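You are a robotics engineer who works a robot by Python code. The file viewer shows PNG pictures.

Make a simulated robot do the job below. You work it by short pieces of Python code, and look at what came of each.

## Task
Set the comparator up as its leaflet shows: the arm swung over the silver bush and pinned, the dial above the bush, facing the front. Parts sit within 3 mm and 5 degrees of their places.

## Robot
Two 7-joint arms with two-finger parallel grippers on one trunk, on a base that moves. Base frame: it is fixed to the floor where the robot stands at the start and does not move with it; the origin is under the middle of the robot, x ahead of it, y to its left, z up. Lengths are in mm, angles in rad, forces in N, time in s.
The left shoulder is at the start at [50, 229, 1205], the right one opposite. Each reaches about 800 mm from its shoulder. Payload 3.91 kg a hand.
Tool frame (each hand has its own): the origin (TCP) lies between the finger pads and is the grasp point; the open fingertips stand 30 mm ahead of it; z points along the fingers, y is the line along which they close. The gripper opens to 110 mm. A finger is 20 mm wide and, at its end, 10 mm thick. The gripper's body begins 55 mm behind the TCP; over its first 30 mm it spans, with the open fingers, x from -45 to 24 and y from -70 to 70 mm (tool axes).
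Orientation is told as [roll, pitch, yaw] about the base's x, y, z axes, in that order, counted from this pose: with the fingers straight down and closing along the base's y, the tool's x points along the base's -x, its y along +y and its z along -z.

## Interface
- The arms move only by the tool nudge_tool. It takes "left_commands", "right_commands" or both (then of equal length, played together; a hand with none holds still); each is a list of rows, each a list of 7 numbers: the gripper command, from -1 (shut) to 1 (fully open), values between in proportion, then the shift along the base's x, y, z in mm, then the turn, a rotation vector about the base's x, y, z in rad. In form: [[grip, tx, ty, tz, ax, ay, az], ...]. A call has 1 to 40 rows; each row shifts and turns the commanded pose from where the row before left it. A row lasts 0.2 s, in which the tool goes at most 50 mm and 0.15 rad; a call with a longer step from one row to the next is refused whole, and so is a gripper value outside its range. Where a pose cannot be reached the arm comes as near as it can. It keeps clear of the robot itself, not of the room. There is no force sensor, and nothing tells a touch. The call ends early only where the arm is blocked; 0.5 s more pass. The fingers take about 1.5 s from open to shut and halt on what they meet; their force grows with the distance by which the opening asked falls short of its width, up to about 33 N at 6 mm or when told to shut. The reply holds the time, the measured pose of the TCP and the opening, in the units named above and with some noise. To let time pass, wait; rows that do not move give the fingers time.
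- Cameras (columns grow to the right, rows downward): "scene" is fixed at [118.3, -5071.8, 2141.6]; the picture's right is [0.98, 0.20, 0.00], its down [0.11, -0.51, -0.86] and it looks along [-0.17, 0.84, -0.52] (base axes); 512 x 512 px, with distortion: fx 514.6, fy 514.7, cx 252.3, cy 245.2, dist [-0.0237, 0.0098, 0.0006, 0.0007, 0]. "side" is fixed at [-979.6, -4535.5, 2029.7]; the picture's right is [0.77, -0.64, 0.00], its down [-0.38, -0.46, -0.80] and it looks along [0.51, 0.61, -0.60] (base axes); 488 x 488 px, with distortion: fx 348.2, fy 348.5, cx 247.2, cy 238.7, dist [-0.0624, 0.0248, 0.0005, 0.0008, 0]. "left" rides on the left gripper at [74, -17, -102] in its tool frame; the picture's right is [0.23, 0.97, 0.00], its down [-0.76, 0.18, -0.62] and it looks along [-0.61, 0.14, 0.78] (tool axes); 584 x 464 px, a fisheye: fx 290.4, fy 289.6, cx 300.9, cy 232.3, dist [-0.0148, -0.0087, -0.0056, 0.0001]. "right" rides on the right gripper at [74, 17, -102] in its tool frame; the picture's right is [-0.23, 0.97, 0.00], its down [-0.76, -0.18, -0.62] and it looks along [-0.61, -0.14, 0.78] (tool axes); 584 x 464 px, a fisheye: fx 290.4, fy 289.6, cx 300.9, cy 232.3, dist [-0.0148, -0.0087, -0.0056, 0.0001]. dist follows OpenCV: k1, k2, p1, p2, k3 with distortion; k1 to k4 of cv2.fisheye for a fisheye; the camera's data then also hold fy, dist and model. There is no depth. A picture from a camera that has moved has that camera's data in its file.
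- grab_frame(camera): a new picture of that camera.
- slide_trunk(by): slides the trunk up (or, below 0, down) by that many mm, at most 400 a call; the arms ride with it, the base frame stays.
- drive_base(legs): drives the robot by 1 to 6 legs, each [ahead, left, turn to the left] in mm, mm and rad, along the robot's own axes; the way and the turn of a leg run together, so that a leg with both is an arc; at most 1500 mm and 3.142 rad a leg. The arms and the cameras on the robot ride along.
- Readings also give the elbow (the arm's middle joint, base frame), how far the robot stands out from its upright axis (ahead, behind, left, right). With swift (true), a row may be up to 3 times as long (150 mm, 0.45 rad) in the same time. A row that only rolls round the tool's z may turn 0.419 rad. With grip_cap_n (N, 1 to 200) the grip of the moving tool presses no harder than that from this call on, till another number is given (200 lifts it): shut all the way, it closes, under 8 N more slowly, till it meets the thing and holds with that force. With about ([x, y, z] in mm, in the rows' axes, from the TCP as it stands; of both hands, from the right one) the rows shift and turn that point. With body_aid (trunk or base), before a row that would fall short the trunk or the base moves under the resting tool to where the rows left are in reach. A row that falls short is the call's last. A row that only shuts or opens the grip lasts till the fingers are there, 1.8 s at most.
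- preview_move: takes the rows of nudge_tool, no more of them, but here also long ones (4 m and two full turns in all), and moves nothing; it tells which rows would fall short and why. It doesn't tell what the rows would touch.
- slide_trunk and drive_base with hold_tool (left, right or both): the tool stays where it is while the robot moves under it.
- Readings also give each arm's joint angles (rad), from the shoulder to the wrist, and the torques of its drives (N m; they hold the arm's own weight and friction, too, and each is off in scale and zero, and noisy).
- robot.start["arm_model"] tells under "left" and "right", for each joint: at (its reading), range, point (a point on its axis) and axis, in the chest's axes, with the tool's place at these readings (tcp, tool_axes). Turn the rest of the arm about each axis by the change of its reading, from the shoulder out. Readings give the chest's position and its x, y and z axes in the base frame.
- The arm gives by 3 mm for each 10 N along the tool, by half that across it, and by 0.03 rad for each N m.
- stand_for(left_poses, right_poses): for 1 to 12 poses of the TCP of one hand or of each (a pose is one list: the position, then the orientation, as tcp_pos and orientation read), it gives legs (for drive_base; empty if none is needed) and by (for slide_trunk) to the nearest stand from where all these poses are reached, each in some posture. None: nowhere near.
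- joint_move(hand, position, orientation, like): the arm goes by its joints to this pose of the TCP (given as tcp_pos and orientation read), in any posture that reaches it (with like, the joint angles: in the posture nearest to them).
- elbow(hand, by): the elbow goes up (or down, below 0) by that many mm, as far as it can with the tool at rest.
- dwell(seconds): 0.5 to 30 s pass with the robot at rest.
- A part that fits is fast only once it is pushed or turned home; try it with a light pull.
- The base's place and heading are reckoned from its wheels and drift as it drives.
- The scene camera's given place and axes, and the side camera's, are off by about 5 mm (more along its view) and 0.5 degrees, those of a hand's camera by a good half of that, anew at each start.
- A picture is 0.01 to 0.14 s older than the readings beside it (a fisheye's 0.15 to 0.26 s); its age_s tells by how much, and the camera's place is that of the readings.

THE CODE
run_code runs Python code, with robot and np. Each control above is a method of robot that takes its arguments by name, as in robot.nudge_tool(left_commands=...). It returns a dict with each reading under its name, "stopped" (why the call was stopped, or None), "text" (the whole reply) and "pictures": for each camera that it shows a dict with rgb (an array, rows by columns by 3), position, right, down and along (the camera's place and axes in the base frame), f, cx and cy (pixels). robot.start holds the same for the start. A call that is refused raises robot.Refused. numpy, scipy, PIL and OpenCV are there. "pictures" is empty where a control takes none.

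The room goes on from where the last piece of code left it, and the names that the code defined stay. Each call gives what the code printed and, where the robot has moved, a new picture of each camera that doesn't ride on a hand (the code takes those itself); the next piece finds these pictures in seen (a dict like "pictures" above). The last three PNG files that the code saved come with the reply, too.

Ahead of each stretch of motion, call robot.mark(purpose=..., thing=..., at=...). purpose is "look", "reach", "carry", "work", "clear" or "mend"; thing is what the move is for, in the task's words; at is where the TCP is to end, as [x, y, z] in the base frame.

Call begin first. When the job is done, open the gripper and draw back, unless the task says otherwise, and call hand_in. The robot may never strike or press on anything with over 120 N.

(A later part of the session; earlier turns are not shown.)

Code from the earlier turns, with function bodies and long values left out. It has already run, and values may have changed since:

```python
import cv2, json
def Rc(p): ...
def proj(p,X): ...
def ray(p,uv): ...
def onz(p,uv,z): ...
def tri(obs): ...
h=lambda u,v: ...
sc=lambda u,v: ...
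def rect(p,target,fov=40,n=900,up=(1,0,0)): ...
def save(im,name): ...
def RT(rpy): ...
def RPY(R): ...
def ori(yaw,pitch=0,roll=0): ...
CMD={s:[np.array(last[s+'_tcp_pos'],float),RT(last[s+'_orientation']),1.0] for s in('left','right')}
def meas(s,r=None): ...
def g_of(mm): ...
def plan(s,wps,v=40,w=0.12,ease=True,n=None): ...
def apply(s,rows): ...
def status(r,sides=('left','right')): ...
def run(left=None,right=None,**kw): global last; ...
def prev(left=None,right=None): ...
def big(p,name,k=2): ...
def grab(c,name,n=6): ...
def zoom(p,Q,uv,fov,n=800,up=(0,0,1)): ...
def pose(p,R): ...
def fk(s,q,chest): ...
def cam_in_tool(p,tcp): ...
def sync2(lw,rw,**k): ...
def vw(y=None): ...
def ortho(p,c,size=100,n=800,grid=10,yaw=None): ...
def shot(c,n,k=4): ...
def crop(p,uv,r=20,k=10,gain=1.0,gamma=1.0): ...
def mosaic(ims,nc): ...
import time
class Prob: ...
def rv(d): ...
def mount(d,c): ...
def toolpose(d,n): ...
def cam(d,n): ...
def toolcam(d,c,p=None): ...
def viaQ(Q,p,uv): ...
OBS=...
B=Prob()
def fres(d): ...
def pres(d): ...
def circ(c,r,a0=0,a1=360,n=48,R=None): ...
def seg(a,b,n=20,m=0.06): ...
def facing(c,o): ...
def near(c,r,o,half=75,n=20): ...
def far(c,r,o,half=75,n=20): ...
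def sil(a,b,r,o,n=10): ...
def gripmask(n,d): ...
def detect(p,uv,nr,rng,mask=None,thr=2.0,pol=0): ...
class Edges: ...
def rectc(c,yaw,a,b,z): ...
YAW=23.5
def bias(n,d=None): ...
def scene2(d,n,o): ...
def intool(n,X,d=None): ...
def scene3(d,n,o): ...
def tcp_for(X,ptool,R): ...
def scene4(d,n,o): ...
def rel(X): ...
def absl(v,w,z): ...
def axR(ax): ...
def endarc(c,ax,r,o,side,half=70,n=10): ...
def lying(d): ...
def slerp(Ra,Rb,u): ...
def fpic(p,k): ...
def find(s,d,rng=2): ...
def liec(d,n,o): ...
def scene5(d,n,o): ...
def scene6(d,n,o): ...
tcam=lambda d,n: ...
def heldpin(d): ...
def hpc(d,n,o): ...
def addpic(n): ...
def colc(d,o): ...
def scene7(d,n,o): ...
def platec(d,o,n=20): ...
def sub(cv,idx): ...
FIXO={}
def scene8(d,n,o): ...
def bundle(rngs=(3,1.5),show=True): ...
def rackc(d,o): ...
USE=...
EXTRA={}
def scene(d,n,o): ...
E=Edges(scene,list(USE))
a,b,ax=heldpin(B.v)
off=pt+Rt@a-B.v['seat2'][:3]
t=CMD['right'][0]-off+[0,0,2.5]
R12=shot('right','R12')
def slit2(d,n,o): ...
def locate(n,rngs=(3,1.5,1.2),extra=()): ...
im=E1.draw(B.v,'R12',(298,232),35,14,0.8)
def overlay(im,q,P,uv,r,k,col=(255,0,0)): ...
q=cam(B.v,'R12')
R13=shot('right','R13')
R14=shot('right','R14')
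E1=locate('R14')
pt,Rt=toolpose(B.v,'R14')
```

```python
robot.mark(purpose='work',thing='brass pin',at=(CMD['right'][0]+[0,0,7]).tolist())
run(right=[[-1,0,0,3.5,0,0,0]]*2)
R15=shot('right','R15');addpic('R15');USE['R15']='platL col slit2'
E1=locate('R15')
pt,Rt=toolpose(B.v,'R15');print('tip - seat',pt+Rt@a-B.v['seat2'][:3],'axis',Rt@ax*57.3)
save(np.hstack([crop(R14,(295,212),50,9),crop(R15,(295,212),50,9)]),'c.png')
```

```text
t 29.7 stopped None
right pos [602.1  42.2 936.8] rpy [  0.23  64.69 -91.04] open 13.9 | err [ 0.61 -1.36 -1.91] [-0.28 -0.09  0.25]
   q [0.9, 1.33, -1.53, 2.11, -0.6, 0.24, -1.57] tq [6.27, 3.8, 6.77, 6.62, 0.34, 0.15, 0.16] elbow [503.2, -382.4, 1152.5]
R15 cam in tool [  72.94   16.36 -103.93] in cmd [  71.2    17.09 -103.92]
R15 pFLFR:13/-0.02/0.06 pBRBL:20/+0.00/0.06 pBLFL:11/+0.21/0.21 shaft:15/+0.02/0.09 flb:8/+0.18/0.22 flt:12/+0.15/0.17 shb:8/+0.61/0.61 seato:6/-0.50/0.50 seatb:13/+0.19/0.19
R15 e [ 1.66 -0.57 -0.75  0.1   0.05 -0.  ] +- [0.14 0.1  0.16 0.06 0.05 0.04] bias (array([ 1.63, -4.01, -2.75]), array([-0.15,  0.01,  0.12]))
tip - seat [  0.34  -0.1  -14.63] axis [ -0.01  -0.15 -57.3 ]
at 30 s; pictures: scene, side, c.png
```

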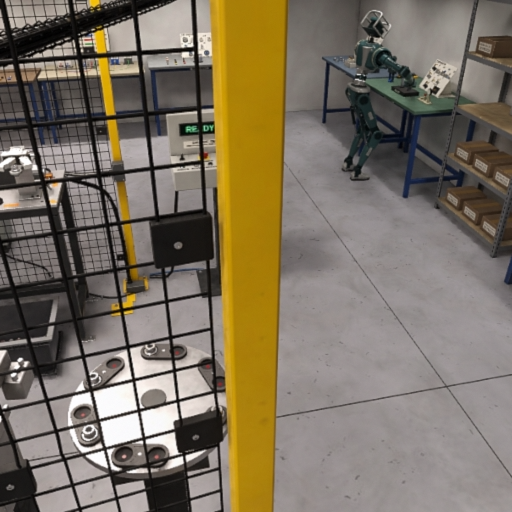

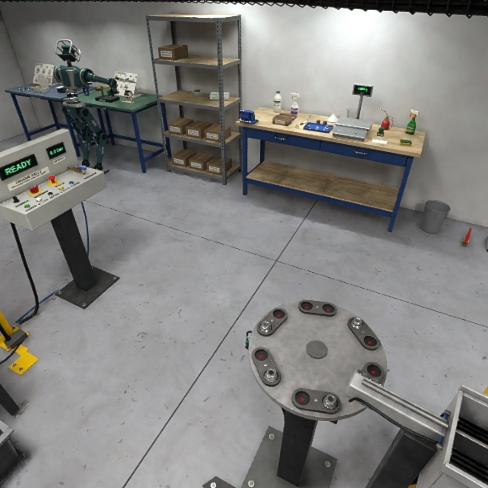

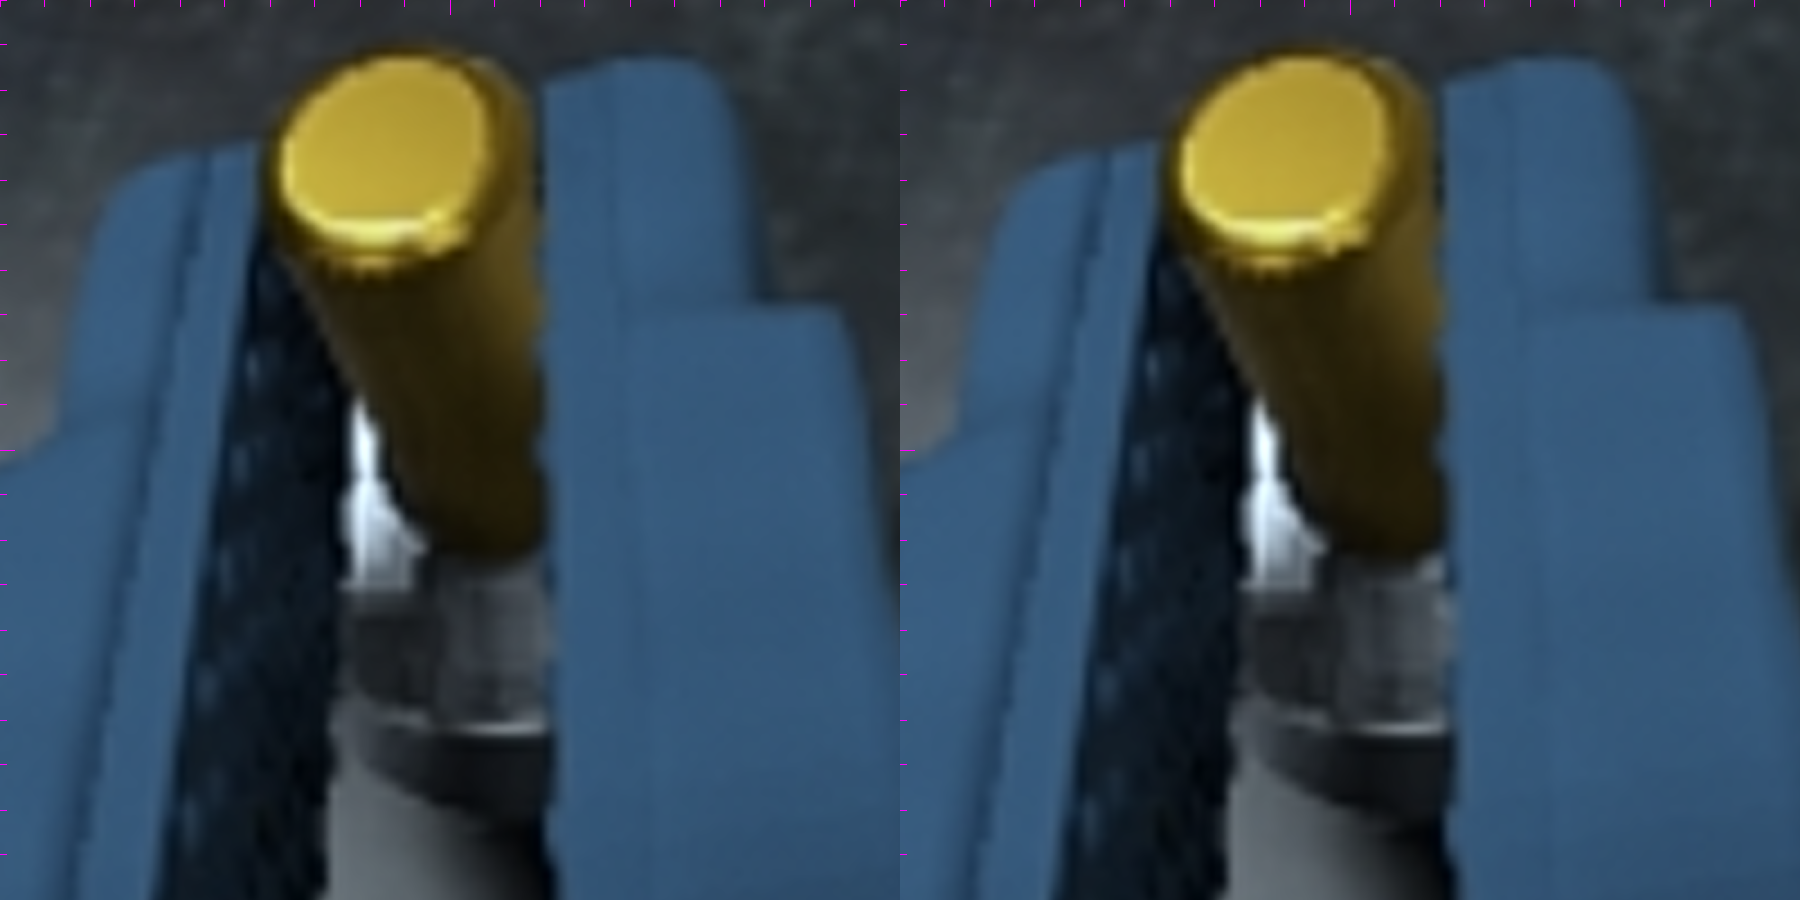

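```python
S0=np.r_[B.v['seat2'][:2],0]
robot.mark(purpose='clear',thing='brass pin',at=CMD['right'][0].tolist())
run(right=[[g_of(36),0,0,0,0,0,0]])
Rred=ori(YAW-90);c0=CMD['right'][0].copy();Ra=CMD['right'][1]
redxy=rel(B.v['red']);print(redxy)
rw=[(c0-Ra[:,2]*22+[0,0,18],None,g_of(44)),(absl(-5,-120,1010),slerp(Ra,Rred,0.55),g_of(48)),(absl(redxy[0]-3,redxy[1]+14,1000),Rred,g_of(48)),(absl(redxy[0],redxy[1],975),Rred,g_of(48))]
ringT=np.array([0.34,0,20.76]);l0=CMD['left'][0].copy();print(rel(l0))
lh=absl(0,0,987)
lw=[(l0+[0,0,25],None,-1),(absl(55,450,1005),None,-1),(absl(25,300,1066),None,-1),(absl(0,130,1072),None,-1),(absl(-3,45,1060),None,-1),(absl(0,6,1025),None,-1),(lh,None,-1)]
N=24
lr=[[-1,0,0,3,0,0,0],[-1,0,0,7,0,0,0]]
CMD['left'][0]=l0+[0,0,10];lr+=plan('left',lw,n=N-2);CMD['left'][0]=l0
rr=plan('right',rw,n=17,v=30,w=0.1)
rr2=rr+[[rr[-1][0]]+[0]*6]*(N-len(rr))
print(np.abs(np.array(rr)[:,4:]).max(),np.linalg.norm(np.array(lr)[:,1:4],axis=1).max())
prev(lr,rr2)
```

```text
t 30.5 stopped None
right pos [602.3  42.9 938.3] rpy [  0.06  65.09 -91.33] open 36.4 | err [ 0.81 -0.66 -0.41] [ 0.12 -0.03  0.12]
   q [0.89, 1.33, -1.52, 2.11, -0.58, 0.24, -1.59] tq [5.16, 5.29, 6.92, 3.89, 0.32, -0.02, 0.02] elbow [501.1, -382.1, 1152.1]
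[  38.76 -247.71  919.54]
[ 67.64 514.13 884.73]
0.08595450516292064 31.7247807329541
every row is in reach
at 31 s; pictures: scene, side
```

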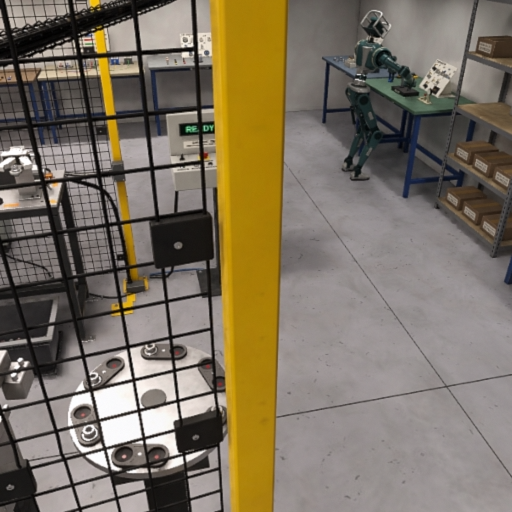

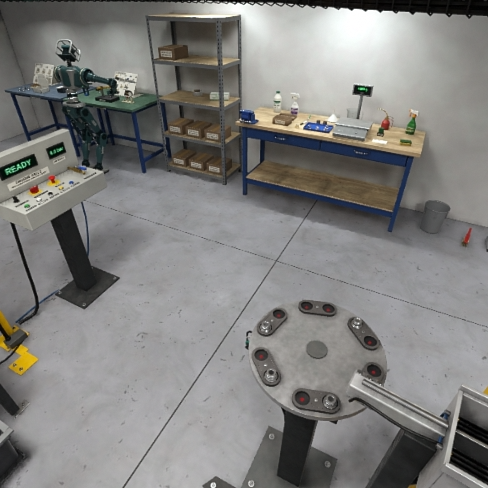

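```python
R16=shot('right','R16');addpic('R16');save(crop(R16,(295,212),60,7),'a.png')
robot.mark(purpose='carry',thing='blue ring',at=lh.tolist())
run(lr,rr2)
L6=shot('left','L6');addpic('L6');R17=shot('right','R17');addpic('R17');big(L6,'left.png');big(R17,'right.png')
```

```text
R16 cam in tool [  74.19   15.96 -103.52] in cmd [  73.35   16.87 -104.05]
t 35.7 stopped None
left pos [605.6  60.7 984.6] rpy [ 0.17  0.   24.06] open 53.2 | err [ 2.13 -3.23 -2.4 ] [0.16 0.07 0.06]
   q [1.61, -0.23, -1.74, 1.28, 1.66, -1.42, 1.52] tq [12.44, 0.59, 7.09, -0.81, -0.11, 0.18, -0.02] elbow [453.5, 317.2, 1218.2]
right pos [ 737.7 -148.4  972.2] rpy [  0.23   0.11 -66.41] open 48.4 | err [-0.1  -0.62 -2.8 ] [ 0.2  -0.16  0.09]
   q [1.48, 1.28, -1.6, 1.76, -1.62, 1.45, -1.1] tq [7.87, 1.07, 7.85, 1.58, 0.07, -0.06, 0.12] elbow [531.3, -364.7, 1196.9]
L6 cam in tool [  72.9   -18.5  -103.16] in cmd [  72.25  -22.7  -100.7 ]
R17 cam in tool [  74.23   16.81 -103.39] in cmd [  73.52   15.94 -100.8 ]
at 36 s; pictures: scene, side, a.png, left.png, right.png
```

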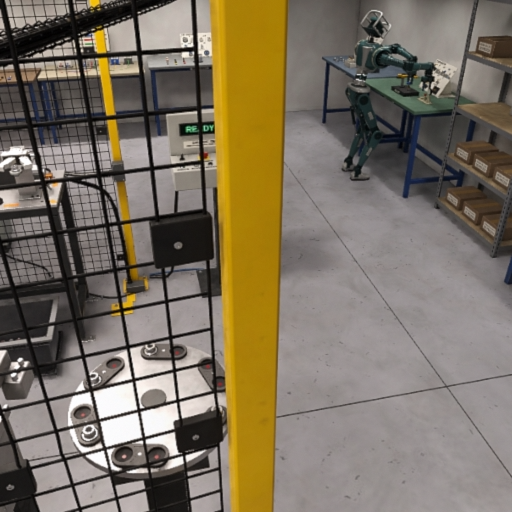

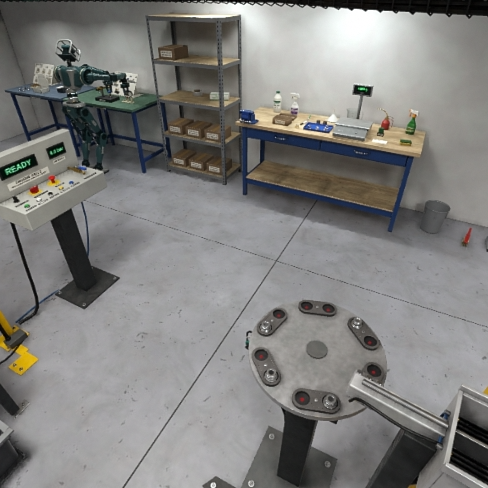

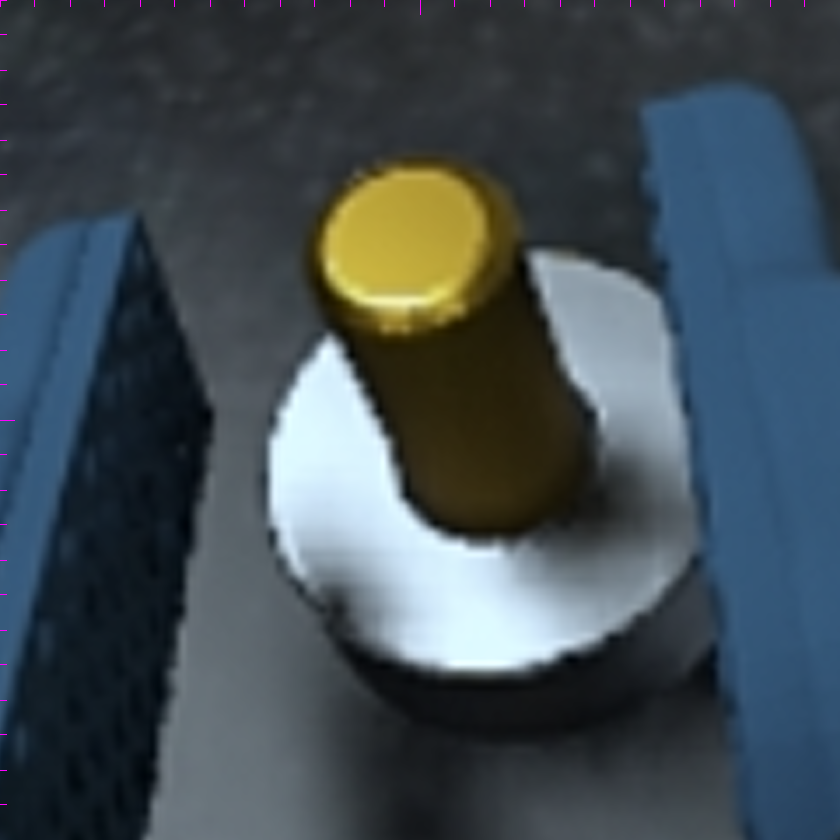

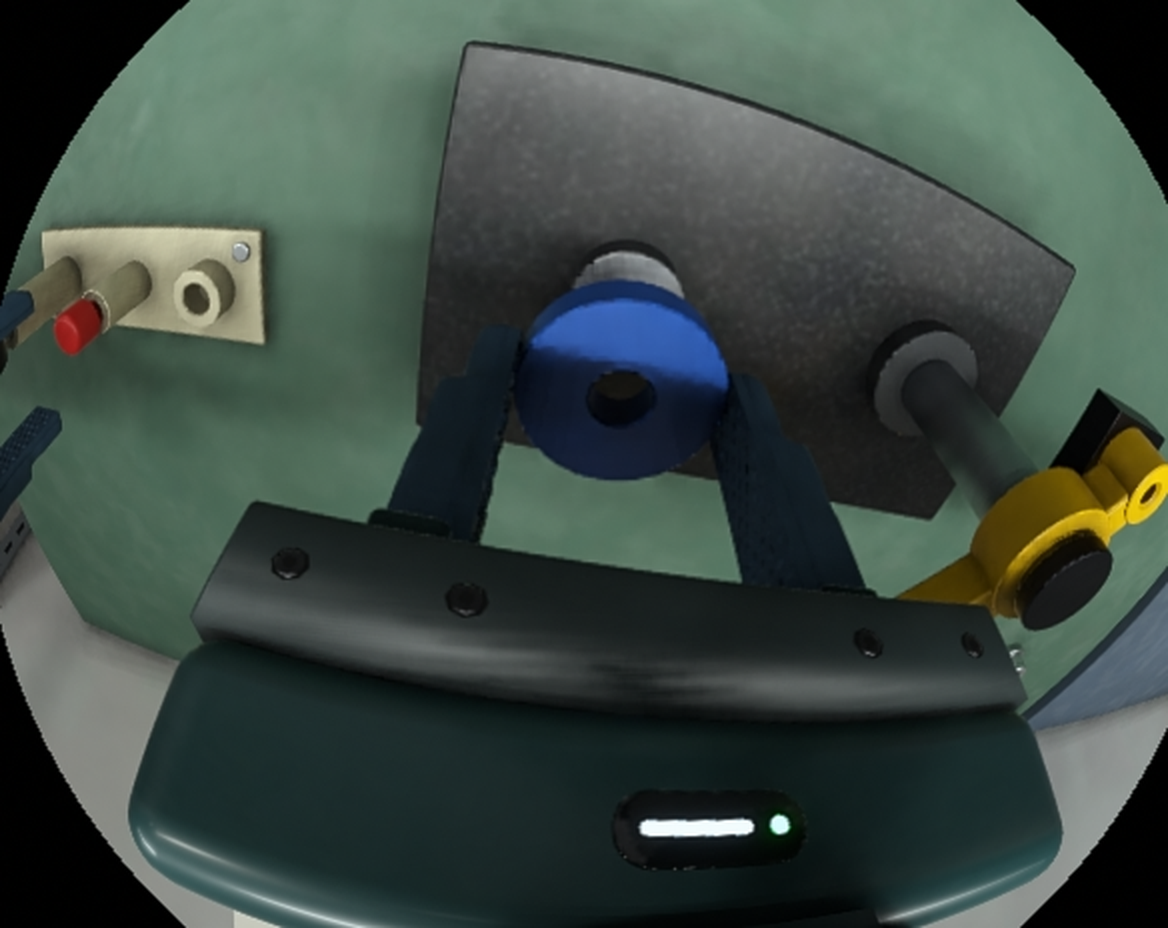

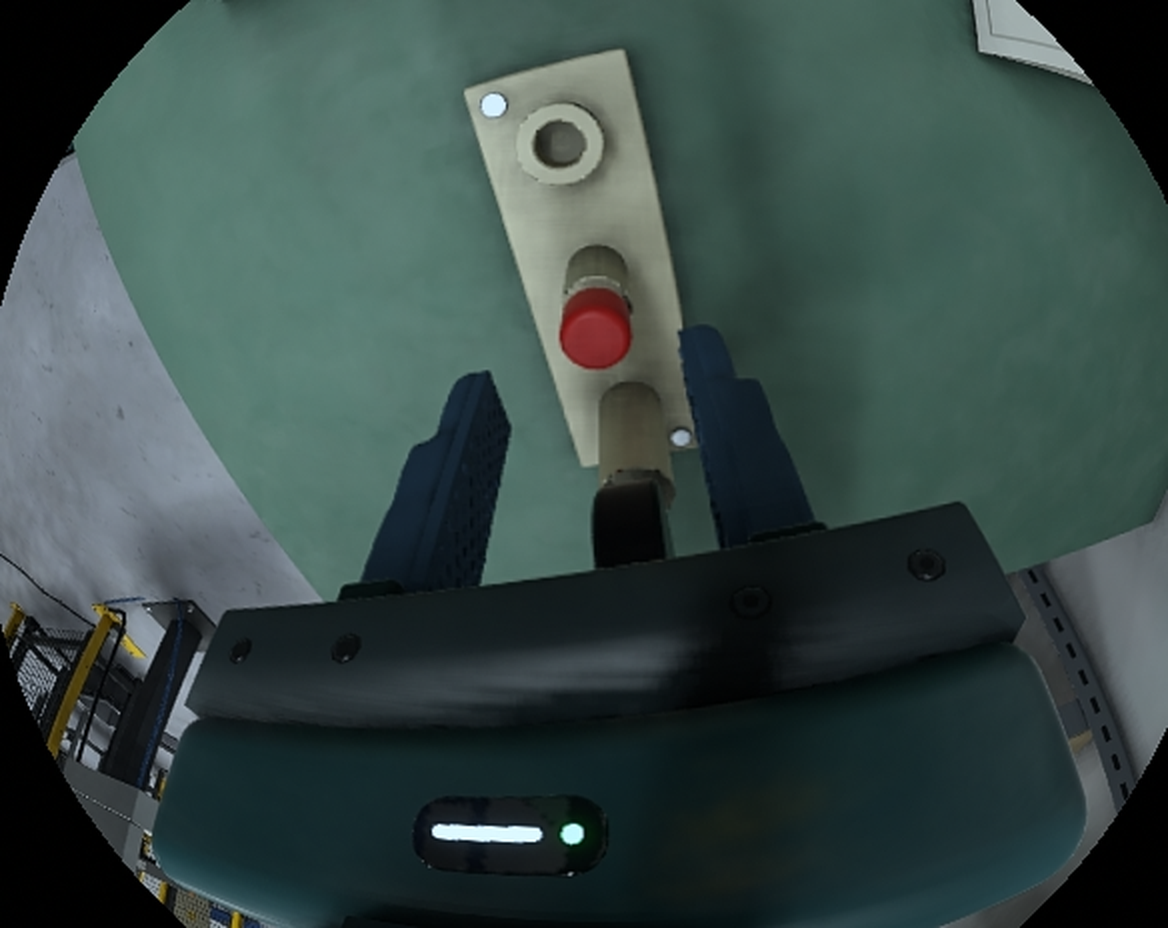

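```python
def seatn(d,n,o):
    s=d['seat2'];return {'seato':near(s[:3],s[3],o,55,16),'seatb':near(np.r_[s[:2],d['plate'][5]],d['seatr'][0],o,50,14)}
def platM(d,n,o):
    Pc=platec(d,FIXO[n]);C={k:x for k,x in Pc.items() if k in('pFRBR',)}
    C['pBLFL']=sub(Pc['pBLFL'],np.r_[0:3,10:20]);C['pBRBL']=sub(Pc['pBRBL'],np.r_[0:2,11:20]);return C
B.add('stand',[*B.v['seat2'][:2],937.3],[.6,.6,2])
def standc(d,n,o):
    b=d['stand'];f=({'nomask':1,'f':'brass','thr':5},)
    return {'sts':sil(np.r_[b[:2],b[2]-26],np.r_[b[:2],b[2]-4],7.6,o,8)+f,'stt':far(b-[0,0,1.4],7.6,o,70,12)+f}
EXTRA.update(seatn=seatn,platM=platM,stand=standc)
USE['L6']='platM rack sock col seatn';USE['R16']='platL col seatn stand';USE['R17']='rack'
locate('L6',(5,3,1.5));locate('R16',(3,1.5),['stand']);locate('R17',(5,3,1.5))
E.names=list(USE)
def bundle(rngs=(3,1.5),show=True,skip=('hp','hr','hb','hk','hd')):
    E.names=list(USE)
    nm=[n for n in B.v if n not in skip and (n[0]!='e' or n[1:] in USE or n=='eL1')]
    for rng in rngs:
        E.find(B.v,rng);B.solve(lambda d:np.r_[fres(d),pres(d)*0.5,E.res(d)],nm,it=5)
    if show:B.show([n for n in nm if n not in OBS and n[0]!='e'])
t0=time.time();bundle((1.5,));print(time.time()-t0)
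B.add('hr',[*intool('L4',B.v['blue2'][:3]),0],[1,1,0.5,1.5])
def heldring(d):
    h_=d['hr'];R=rv([0,h_[3],0]);return h_[:3],h_[:3]+R[:,2]*(d['blue2'][2]-d['zt'][0]),R
def hrc(d,n,o):
    t,b_,R=heldring(d);r=d['blue2'][3];a0=facing(t,o)
    return {'o1':circ(t,r,a0-55,a0+55,16,R)+({'nomask':1},),'o2':circ(t,r,a0+125,a0+235,16,R)+({'nomask':1},),'i':circ(t,d['blue2'][4],n=20,R=R)+({'nomask':1,'w':.5},),'b':circ(b_,r,a0-45,a0+45,14,R)+({'nomask':1},)}
ER=Edges(hrc,['L5','L6'],tcam)
for rng in(2.5,1.5):ER.find(B.v,rng);B.solve(ER.res,['hr'])
B.show();ER.report(B.v)
def ringoff(n):
    pt,Rt=toolpose(B.v,n);t,b_,R=heldring(B.v);return pt+Rt@b_-B.v['stand']
print('ring bottom - pin top',ringoff('L6'),bias('L6'))
save(E.draw(B.v,'L6'),'a.png');save(ER.draw(B.v,'L6',(310,180),70,7,0.7),'b.png')
```

```text
L6 rFLFR:9/+0.04/0.07 rFRBR:4/+0.34/0.34 rBRBL:6/+0.15/0.15 rBLFL:10/-0.78/0.78 sockb:14/+0.07/0.08 sockt:20/+0.39/0.39 shaft:13/-0.09/0.13 flb:11/+0.19/0.19 flt:12/-0.13/0.21 shb:8/+0.60/0.60 pFRBR:11/-0.01/0.08 pBLFL:13/+0.12/0.19 pBRBL:3/-0.01/0.01 seato:16/-0.05/0.25 seatb:14/+0.21/0.21
L6 e [-1.85  0.74  0.82  0.06  0.1   0.05] +- [0.11 0.11 0.09 0.05 0.07 0.03] bias (array([ 1.98, -3.55, -0.43]), array([0.19, 0.16, 0.03]))
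R16 pFLFR:11/-0.00/0.06 pBRBL:20/-0.03/0.06 pBLFL:11/+0.16/0.16 shaft:14/-0.04/0.05 flb:9/+0.25/0.26 flt:12/-0.04/0.16 shb:8/+0.65/0.65 seato:12/+0.09/0.10 seatb:10/-0.15/0.15 sts:15/+1.15/1.15 stt:12/-0.04/0.07
R16 e [ 0.97 -0.54 -0.24  0.12  0.04 -0.02] +- [0.11 0.07 0.18 0.06 0.05 0.04] bias (array([ 0.45, -2.37,  0.25]), array([0.31, 0.1 , 0.18]))
R17 rFLFR:10/+0.17/0.17 rFRBR:3/-0.25/0.25 rBRBL:6/+0.24/0.24 rBLFL:10/-0.02/0.07
R17 e [ 0.55  0.12  0.83  0.03  0.01 -0.06] +- [0.27 0.27 0.39 0.11 0.12 0.09] bias (array([ 0.19, -0.51, -0.48]), array([ 0.14, -0.11,  0.1 ]))
mleft [ 0.25 -4.67 -0.44 -0.13 -0.06  0.35] +- [0.37 0.28 0.53 0.08 0.1  0.08]
mright [ 0.62  3.92  0.21  0.14 -0.23  0.03] +- [0.28 0.17 0.44 0.05 0.05 0.05]
drift [-5.71 -1.08 -0.11] +- [1.06 0.98 0.1 ]
fing [ 9.63 29.54  0.81] +- [0.1  0.45 0.16]
zt [850.69] +- [0.52]
plate [578.73 119.89  23.54 158.66 269.12 889.27] +- [0.28 0.32 0.05 0.25 0.39 0.5 ]
rack [ 740.87 -153.58   23.5    59.23  178.98  857.64] +- [0.42 0.44 0.09 0.2  0.45 0.59]
blue2 [461.11 561.71 863.84  26.69   8.25] +- [0.53 0.63 0.54 0.09 0.05]
brass2 [717.49 -98.46 905.74   7.64] +- [0.48 0.37 0.76 0.05]
seat2 [603.5   63.49 905.26  19.68   8.36] +- [0.27 0.3  0.48 0.05 0.11]
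sock [717.77 -98.44 872.31  14.97] +- [0.38 0.37 0.6  0.09]
lie [  16.4  -131.36    1.69   48.31    7.65] +- [0.3  0.39 0.17 0.26 0.03]
col [550.75 184.83  13.92  25.93 901.08] +- [0.31 0.41 0.04 0.08 0.5 ]
ch [0.51] +- [0.23]
seatr [19.81] +- [0.07]
stand [603.08  65.48 935.19] +- [0.3  0.48 0.72]
30.645912408828735
hr [ 0.56 -0.   20.23 -0.23] +- [0.07 0.05 0.16 0.19]
L5 o1:16/+0.02/0.17 o2:16/-0.03/0.12 i:20/-0.07/0.47 b:14/+0.09/0.13
L6 o1:16/-0.07/0.35 o2:16/-0.03/0.22 i:20/+0.75/0.86 b:14/+0.04/0.17
ring bottom - pin top [ 1.89 -5.52 17.78] (array([ 2.  , -3.82, -0.64]), array([0.12, 0.08, 0.02]))
at 36 s; pictures: a.png, b.png
```

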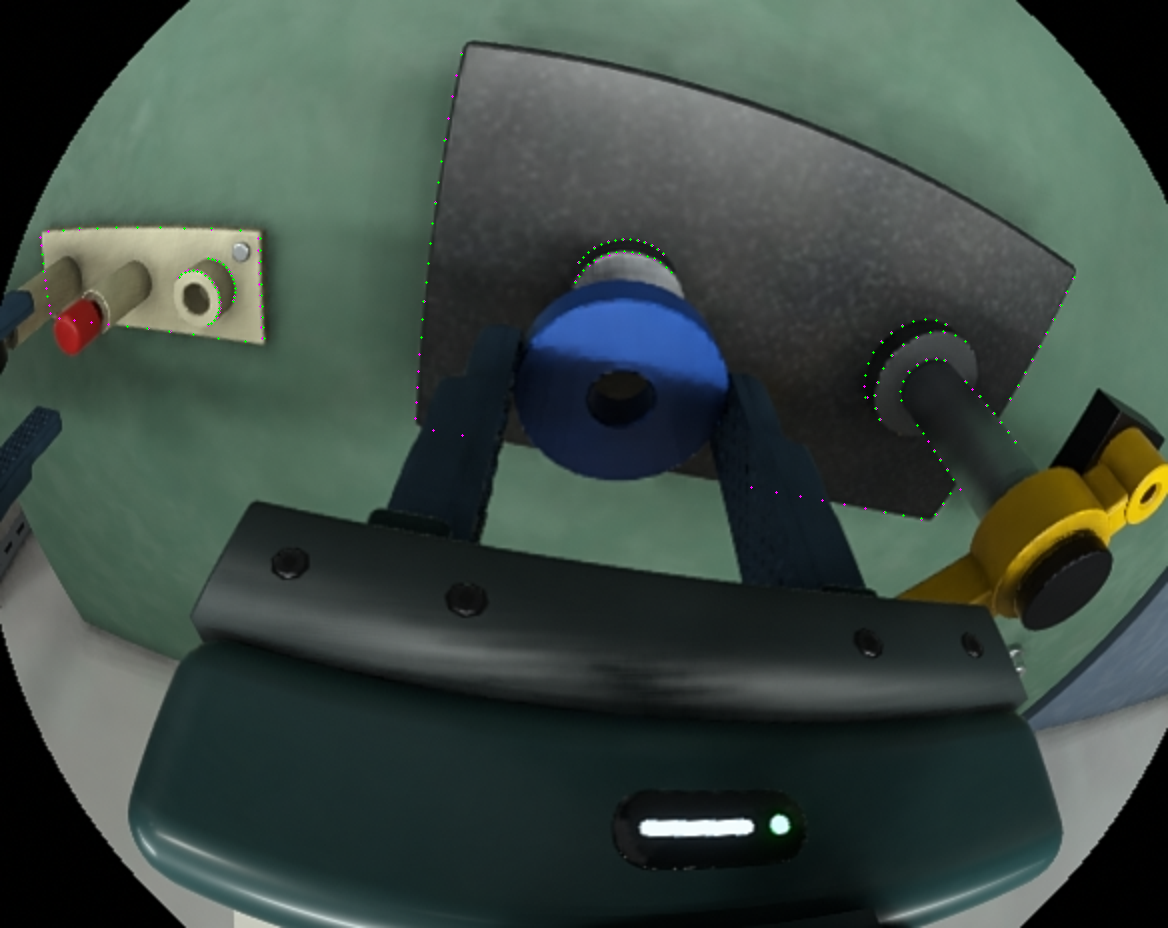

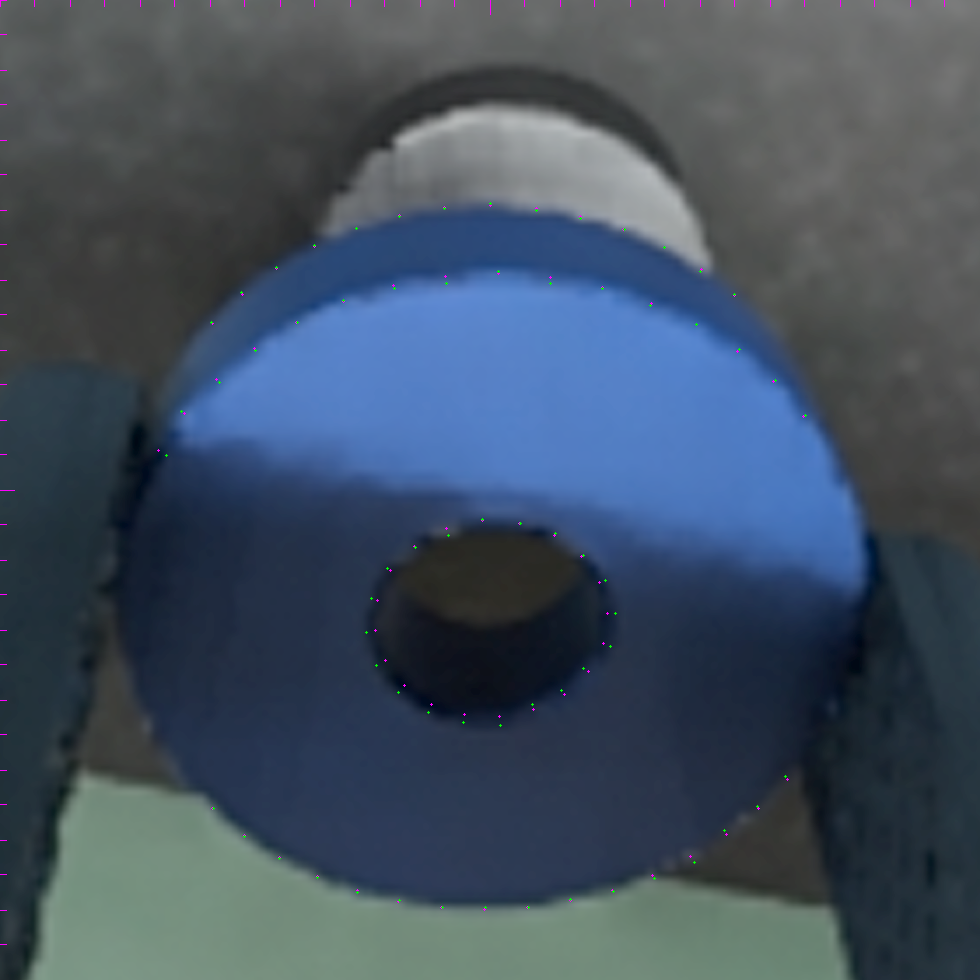

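```python
USE['R16']='platL col seatn';B.v.pop('stand')
def pintop():return np.r_[B.v['seat2'][:2]+[0.1,0],B.v['plate'][5]+48.2]
def ringoff(n):
    pt,Rt=toolpose(B.v,n);t,b_,R=heldring(B.v);return pt+Rt@b_-pintop()
off=ringoff('L6');print(off)
t=CMD['left'][0]-off+[0,0,3]
robot.mark(purpose='carry',thing='blue ring',at=t.tolist())
run(left=plan('left',[(t,None,-1)],v=5,ease=False))
L7=shot('left','L7');addpic('L7');USE['L7']=USE['L6'];E1=locate('L7',(4,2,1.5))
print('ring bottom - pin top',ringoff('L7'))
im=E1.draw(B.v,'L7',(310,180),70,7,0.6);overlay(im,cam(B.v,'L7'),circ(pintop(),6.2)[0],(310,180),70,7,(255,255,0));save(im,'b.png')
```

```text
[ 1.36 -3.53 15.5 ]
t 36.7 stopped None
left pos [604.9  68.1 972.5] rpy [ 0.17  0.06 23.89] open 53.2 | err [ 2.79  0.64 -2.  ] [ 0.13  0.12 -0.11]
   q [1.59, -0.21, -1.75, 1.29, 1.64, -1.4, 1.52] tq [12.9, 0.07, 7.15, -1.39, -0.04, 0.1, -0.02] elbow [455.5, 320.6, 1212.3]
L7 cam in tool [  74.95  -19.04 -101.88] in cmd [ 72.08 -19.75 -99.9 ]
L7 rFLFR:8/-0.05/0.05 rBRBL:7/+0.05/0.05 rBLFL:10/-0.80/0.80 sockb:14/+0.06/0.09 sockt:20/+0.28/0.28 shaft:11/-0.09/0.17 flb:10/+0.21/0.21 flt:12/+0.04/0.29 shb:8/+0.41/0.41 pFRBR:15/+0.04/0.09 pBLFL:13/+0.09/0.12 pBRBL:2/-0.00/0.02 seato:16/-0.33/0.39 seatb:14/+0.11/0.13
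L7 e [-0.87 -0.62  2.07 -0.03  0.02  0.08] +- [0.1  0.1  0.08 0.05 0.06 0.03] bias (array([ 1.92, -2.16,  0.01]), array([0.09, 0.08, 0.06]))
ring bottom - pin top [-0.09  1.65  3.65]
at 37 s; pictures: scene, side, b.png
```

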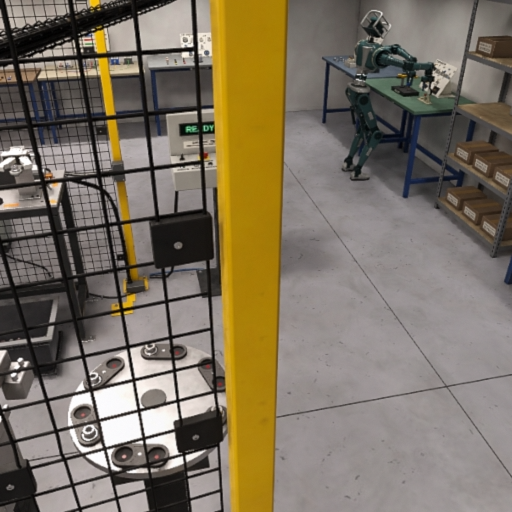

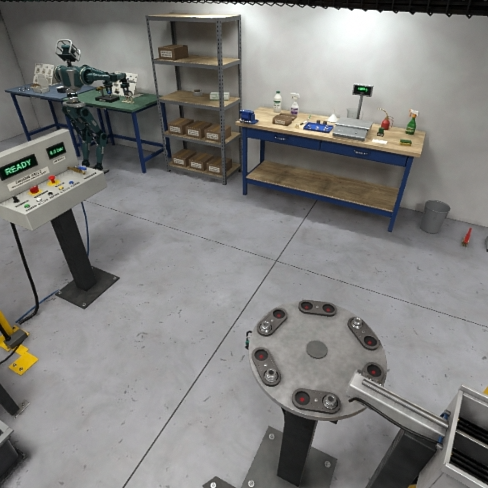

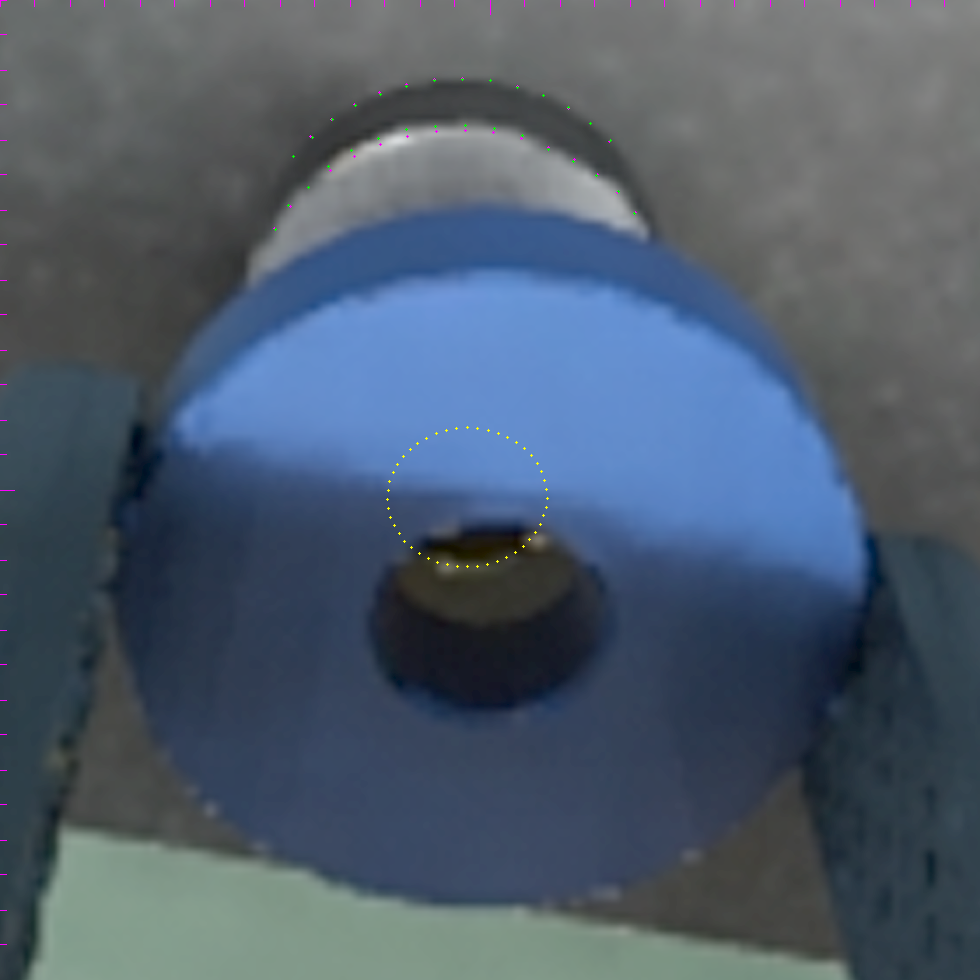

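```python
robot.mark(purpose='carry',thing='blue ring',at=(CMD['left'][0]+[0,-1.2,-36]).tolist())
run(left=[[-1,0.1,-1.2,-1.5,0,0,0]]+[[-1,0,0,-2.5,0,0,0]]*4)
L8=shot('left','L8');addpic('L8');USE['L8']=USE['L6'];E1=locate('L8',(4,2,1.5))
print('ring bottom - pin top',ringoff('L8'))
im=E1.draw(B.v,'L8',(310,180),70,7,0.6);overlay(im,cam(B.v,'L8'),circ(pintop(),6.2)[0],(310,180),70,7,(255,255,0));save(im,'b.png')
```

```text
t 38.0 stopped None
left pos [603.7  65.7 962.7] rpy [ 0.17  0.06 23.89] open 53.2 | err [ 1.49 -0.56 -0.3 ] [ 0.13  0.12 -0.11]
   q [1.57, -0.22, -1.76, 1.29, 1.63, -1.39, 1.52] tq [12.75, 0.02, 7.15, -1.06, -0.05, 0.07, 0.03] elbow [451.8, 320.5, 1209.7]
L8 cam in tool [  74.56  -17.9  -103.28] in cmd [  73.36  -19.18 -103.  ]
L8 rFLFR:8/+0.04/0.09 rBRBL:7/+0.01/0.04 rBLFL:10/-0.78/0.78 sockb:14/+0.17/0.17 sockt:20/+0.32/0.32 shaft:12/-0.09/0.12 flb:10/+0.27/0.27 flt:12/-0.15/0.23 shb:8/+0.59/0.59 pFRBR:15/+0.13/0.14 pBLFL:13/+0.03/0.19 pBRBL:2/+0.17/0.17 seato:15/-0.79/0.79 seatb:14/+0.13/0.14
L8 e [ 0.14  0.71  1.23  0.03 -0.01  0.08] +- [0.09 0.09 0.08 0.05 0.06 0.03] bias (array([ 1.23, -1.  ,  2.01]), array([0.06, 0.22, 0.06]))
ring bottom - pin top [-0.75  1.59 -5.84]
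at 38 s; pictures: scene, side, b.png
```

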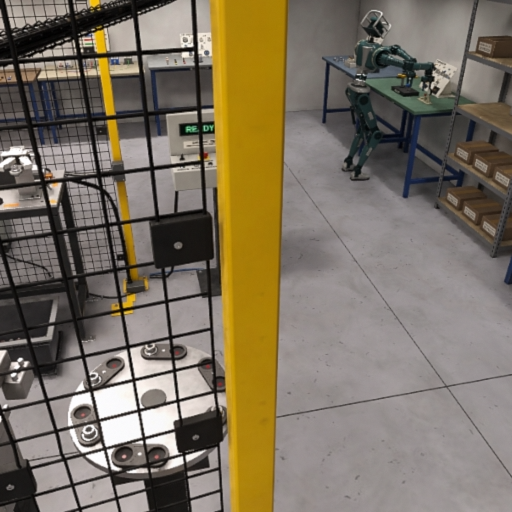

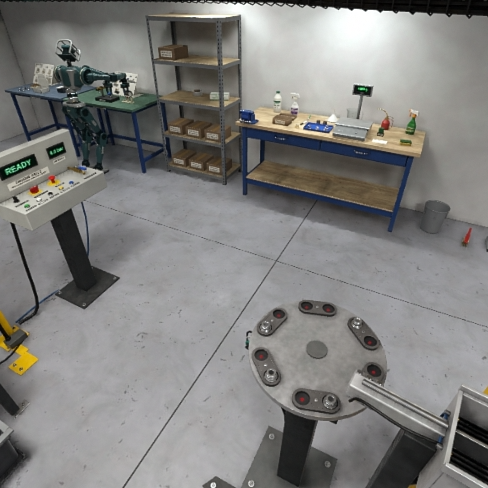

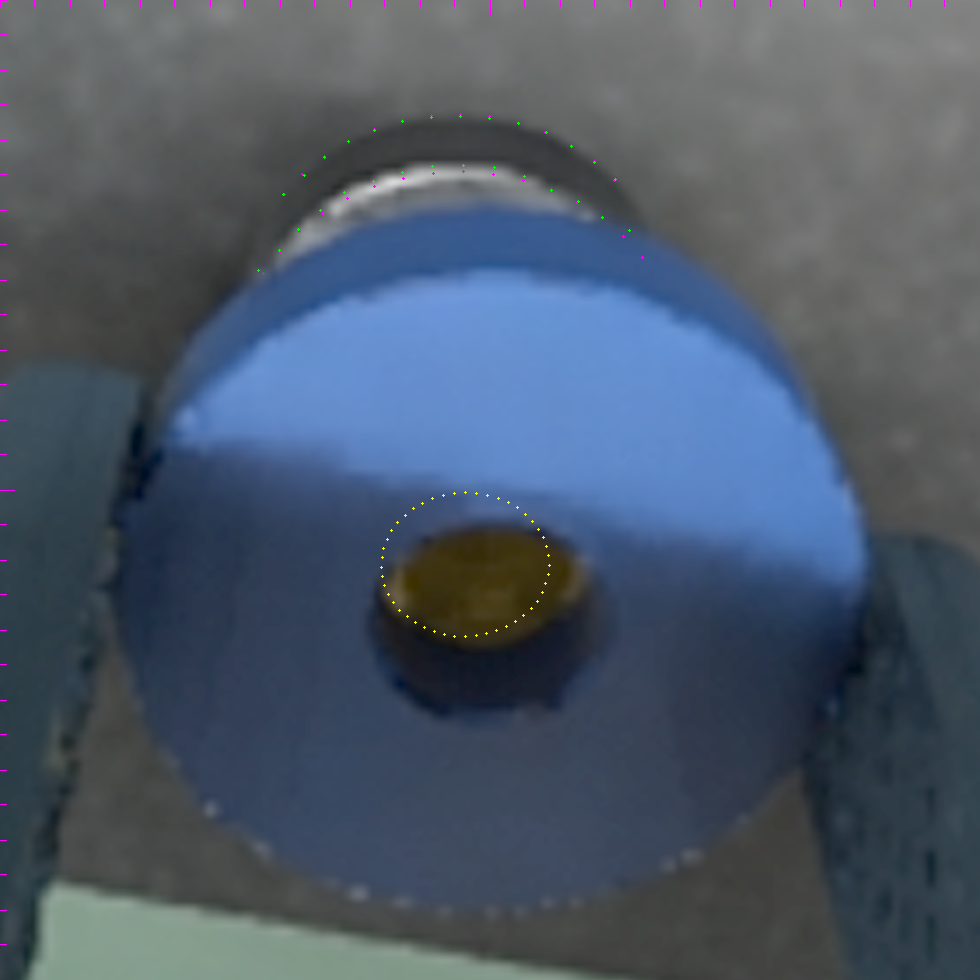

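```python
robot.mark(purpose='carry',thing='blue ring',at=(CMD['left'][0]+[0,0,-28]).tolist())
run(left=[[-1,-0.1,0.1,-3,0,0,0]]+[[-1,0,0.1,-4.5,0,0,0]]*4+[[-1,0,0,-3,0,0,0],[-1,0,0,-2.5,0,0,0],[-1,0,0,-2,0,0,0]])
L9=shot('left','L9');addpic('L9');USE['L9']='platM rack sock col';E1=locate('L9',(4,2,1.5))
print('ring bottom - pin top',ringoff('L9'),'seat top - pin top',B.v['seat2'][2]-pintop()[2])
im=E1.draw(B.v,'L9',(310,190),70,7,0.6);overlay(im,cam(B.v,'L9'),circ(pintop(),6.2)[0],(310,190),70,7,(255,255,0));save(im,'b.png');big(L9,'a.png')
```

```text
t 39.8 stopped None
left pos [603.6  64.7 938.9] rpy [ 0.29 -0.06 24.01] open 53.2 | err [ 1.49 -2.06  4.4 ] [0.29 0.06 0.01]
   q [1.55, -0.23, -1.81, 1.26, 1.63, -1.34, 1.52] tq [8.66, 0.67, 3.08, -1.56, -0.58, 0.17, -0.03] elbow [450.9, 314.9, 1197.0]
L9 cam in tool [  72.96  -16.32 -102.56] in cmd [  72.54  -19.32 -106.8 ]
L9 rFLFR:6/-0.26/0.26 rBRBL:7/+0.13/0.13 rBLFL:10/-0.96/0.96 sockb:14/+0.08/0.08 sockt:20/+0.38/0.38 shaft:16/-0.12/0.20 flb:10/+0.21/0.23 flt:12/-0.28/0.39 shb:8/+0.66/0.66 pFRBR:15/+0.00/0.05 pBLFL:13/+0.03/0.05 pBRBL:2/-0.15/0.15
L9 e [-0.75 -1.46  0.4   0.05  0.13  0.01] +- [0.07 0.09 0.07 0.05 0.06 0.03] bias (array([ 1.61, -2.65,  5.41]), array([0.22, 0.06, 0.07]))
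ring bottom - pin top [ -0.38   0.53 -30.95] seat top - pin top -32.21407526318285
at 40 s; pictures: scene, side, b.png, a.png
```

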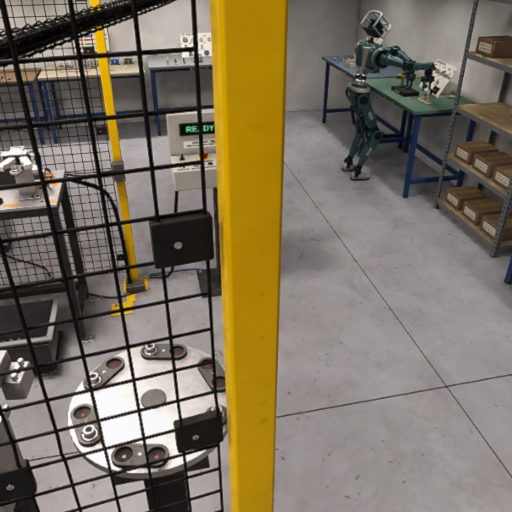

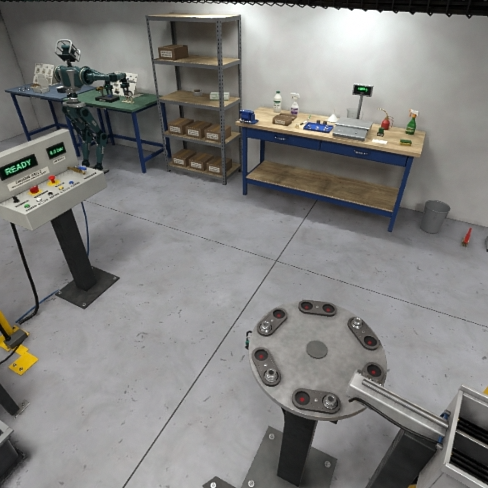

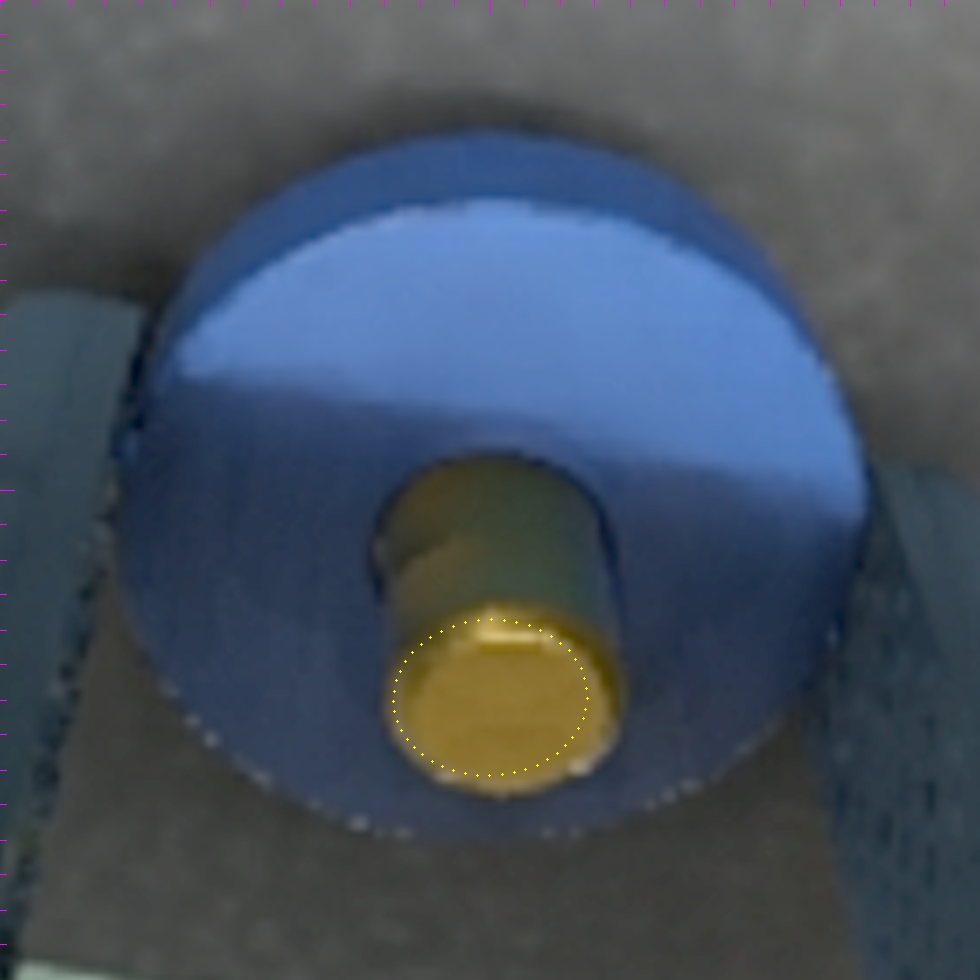

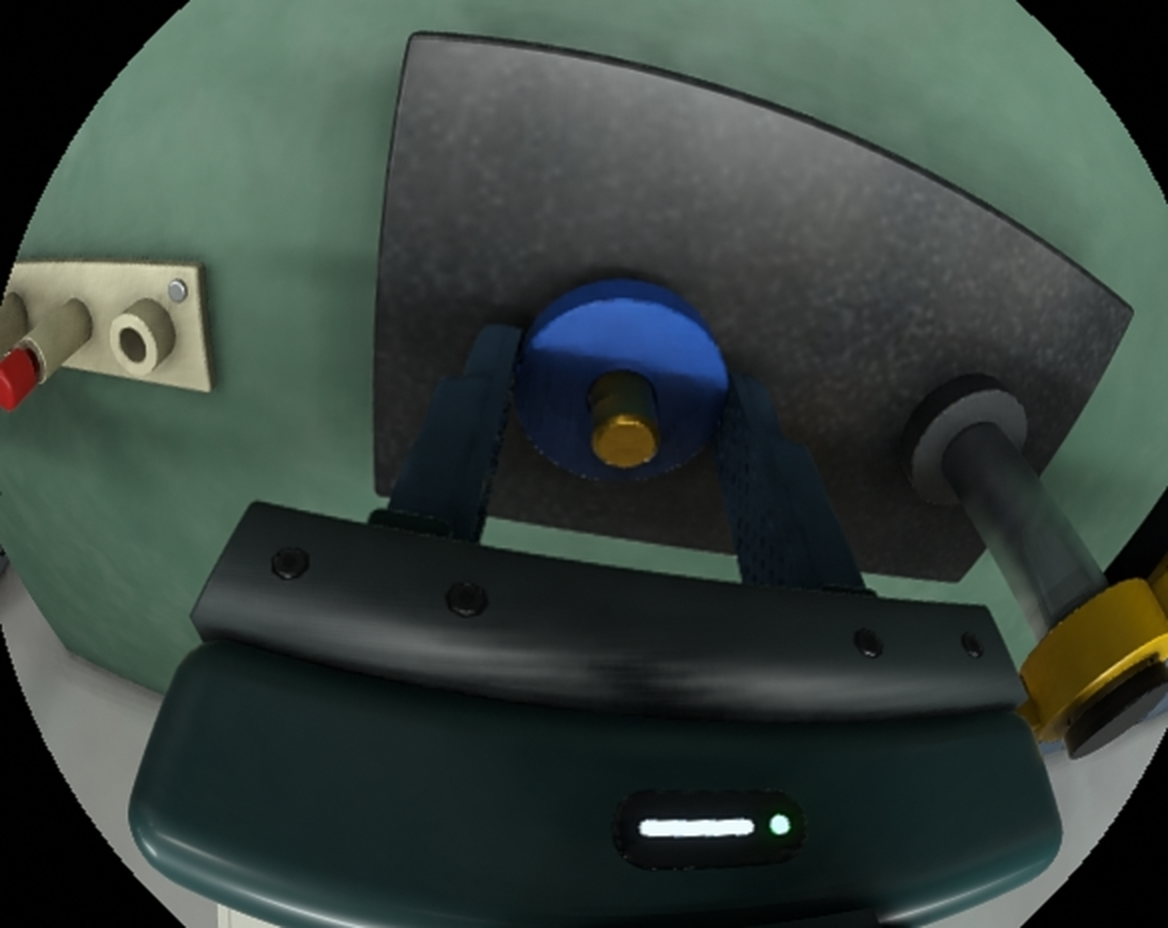

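```python
robot.mark(purpose='work',thing='blue ring',at=(CMD['left'][0]+[0,0,8]).tolist())
run(left=[[-1,0,0,4,0,0,0]]*2)
L10=shot('left','L10');addpic('L10');USE['L10']='platM rack sock col';E1=locate('L10',(4,2,1.5))
print('ring bottom - pin top',ringoff('L10'))
save(np.hstack([crop(L9,(310,195),60,7,1,0.6),crop(L10,(310,195),60,7,1,0.6)]),'b.png')
```

```text
t 40.7 stopped None
left pos [603.9  66.6 942.2] rpy [ 0.06  0.06 24.06] open 53.2 | err [ 1.79 -0.16 -0.3 ] [0.03 0.08 0.06]
   q [1.56, -0.22, -1.81, 1.28, 1.62, -1.34, 1.52] tq [13.51, 1.44, 6.96, -0.77, -0.01, -0.59, 0.02] elbow [453.0, 315.8, 1197.6]
L10 cam in tool [  74.86  -19.41 -101.74] in cmd [  73.16  -20.47 -101.5 ]
L10 rFLFR:7/-0.30/0.30 rBRBL:6/+0.17/0.17 rBLFL:10/-0.92/0.92 sockb:14/+0.01/0.04 sockt:20/+0.42/0.42 shaft:16/-0.05/0.11 flb:10/+0.21/0.26 flt:12/-0.31/0.42 shb:8/+0.69/0.69 pFRBR:15/+0.03/0.11 pBLFL:13/+0.05/0.08 pBRBL:2/-0.11/0.11
L10 e [-0.59  0.43 -0.61  0.08  0.05  0.05] +- [0.08 0.09 0.07 0.05 0.06 0.03] bias (array([ 1.58, -2.43, -1.12]), array([0.06, 0.05, 0.05]))
ring bottom - pin top [ -0.4    0.66 -29.48]
at 41 s; pictures: scene, side, b.png
```

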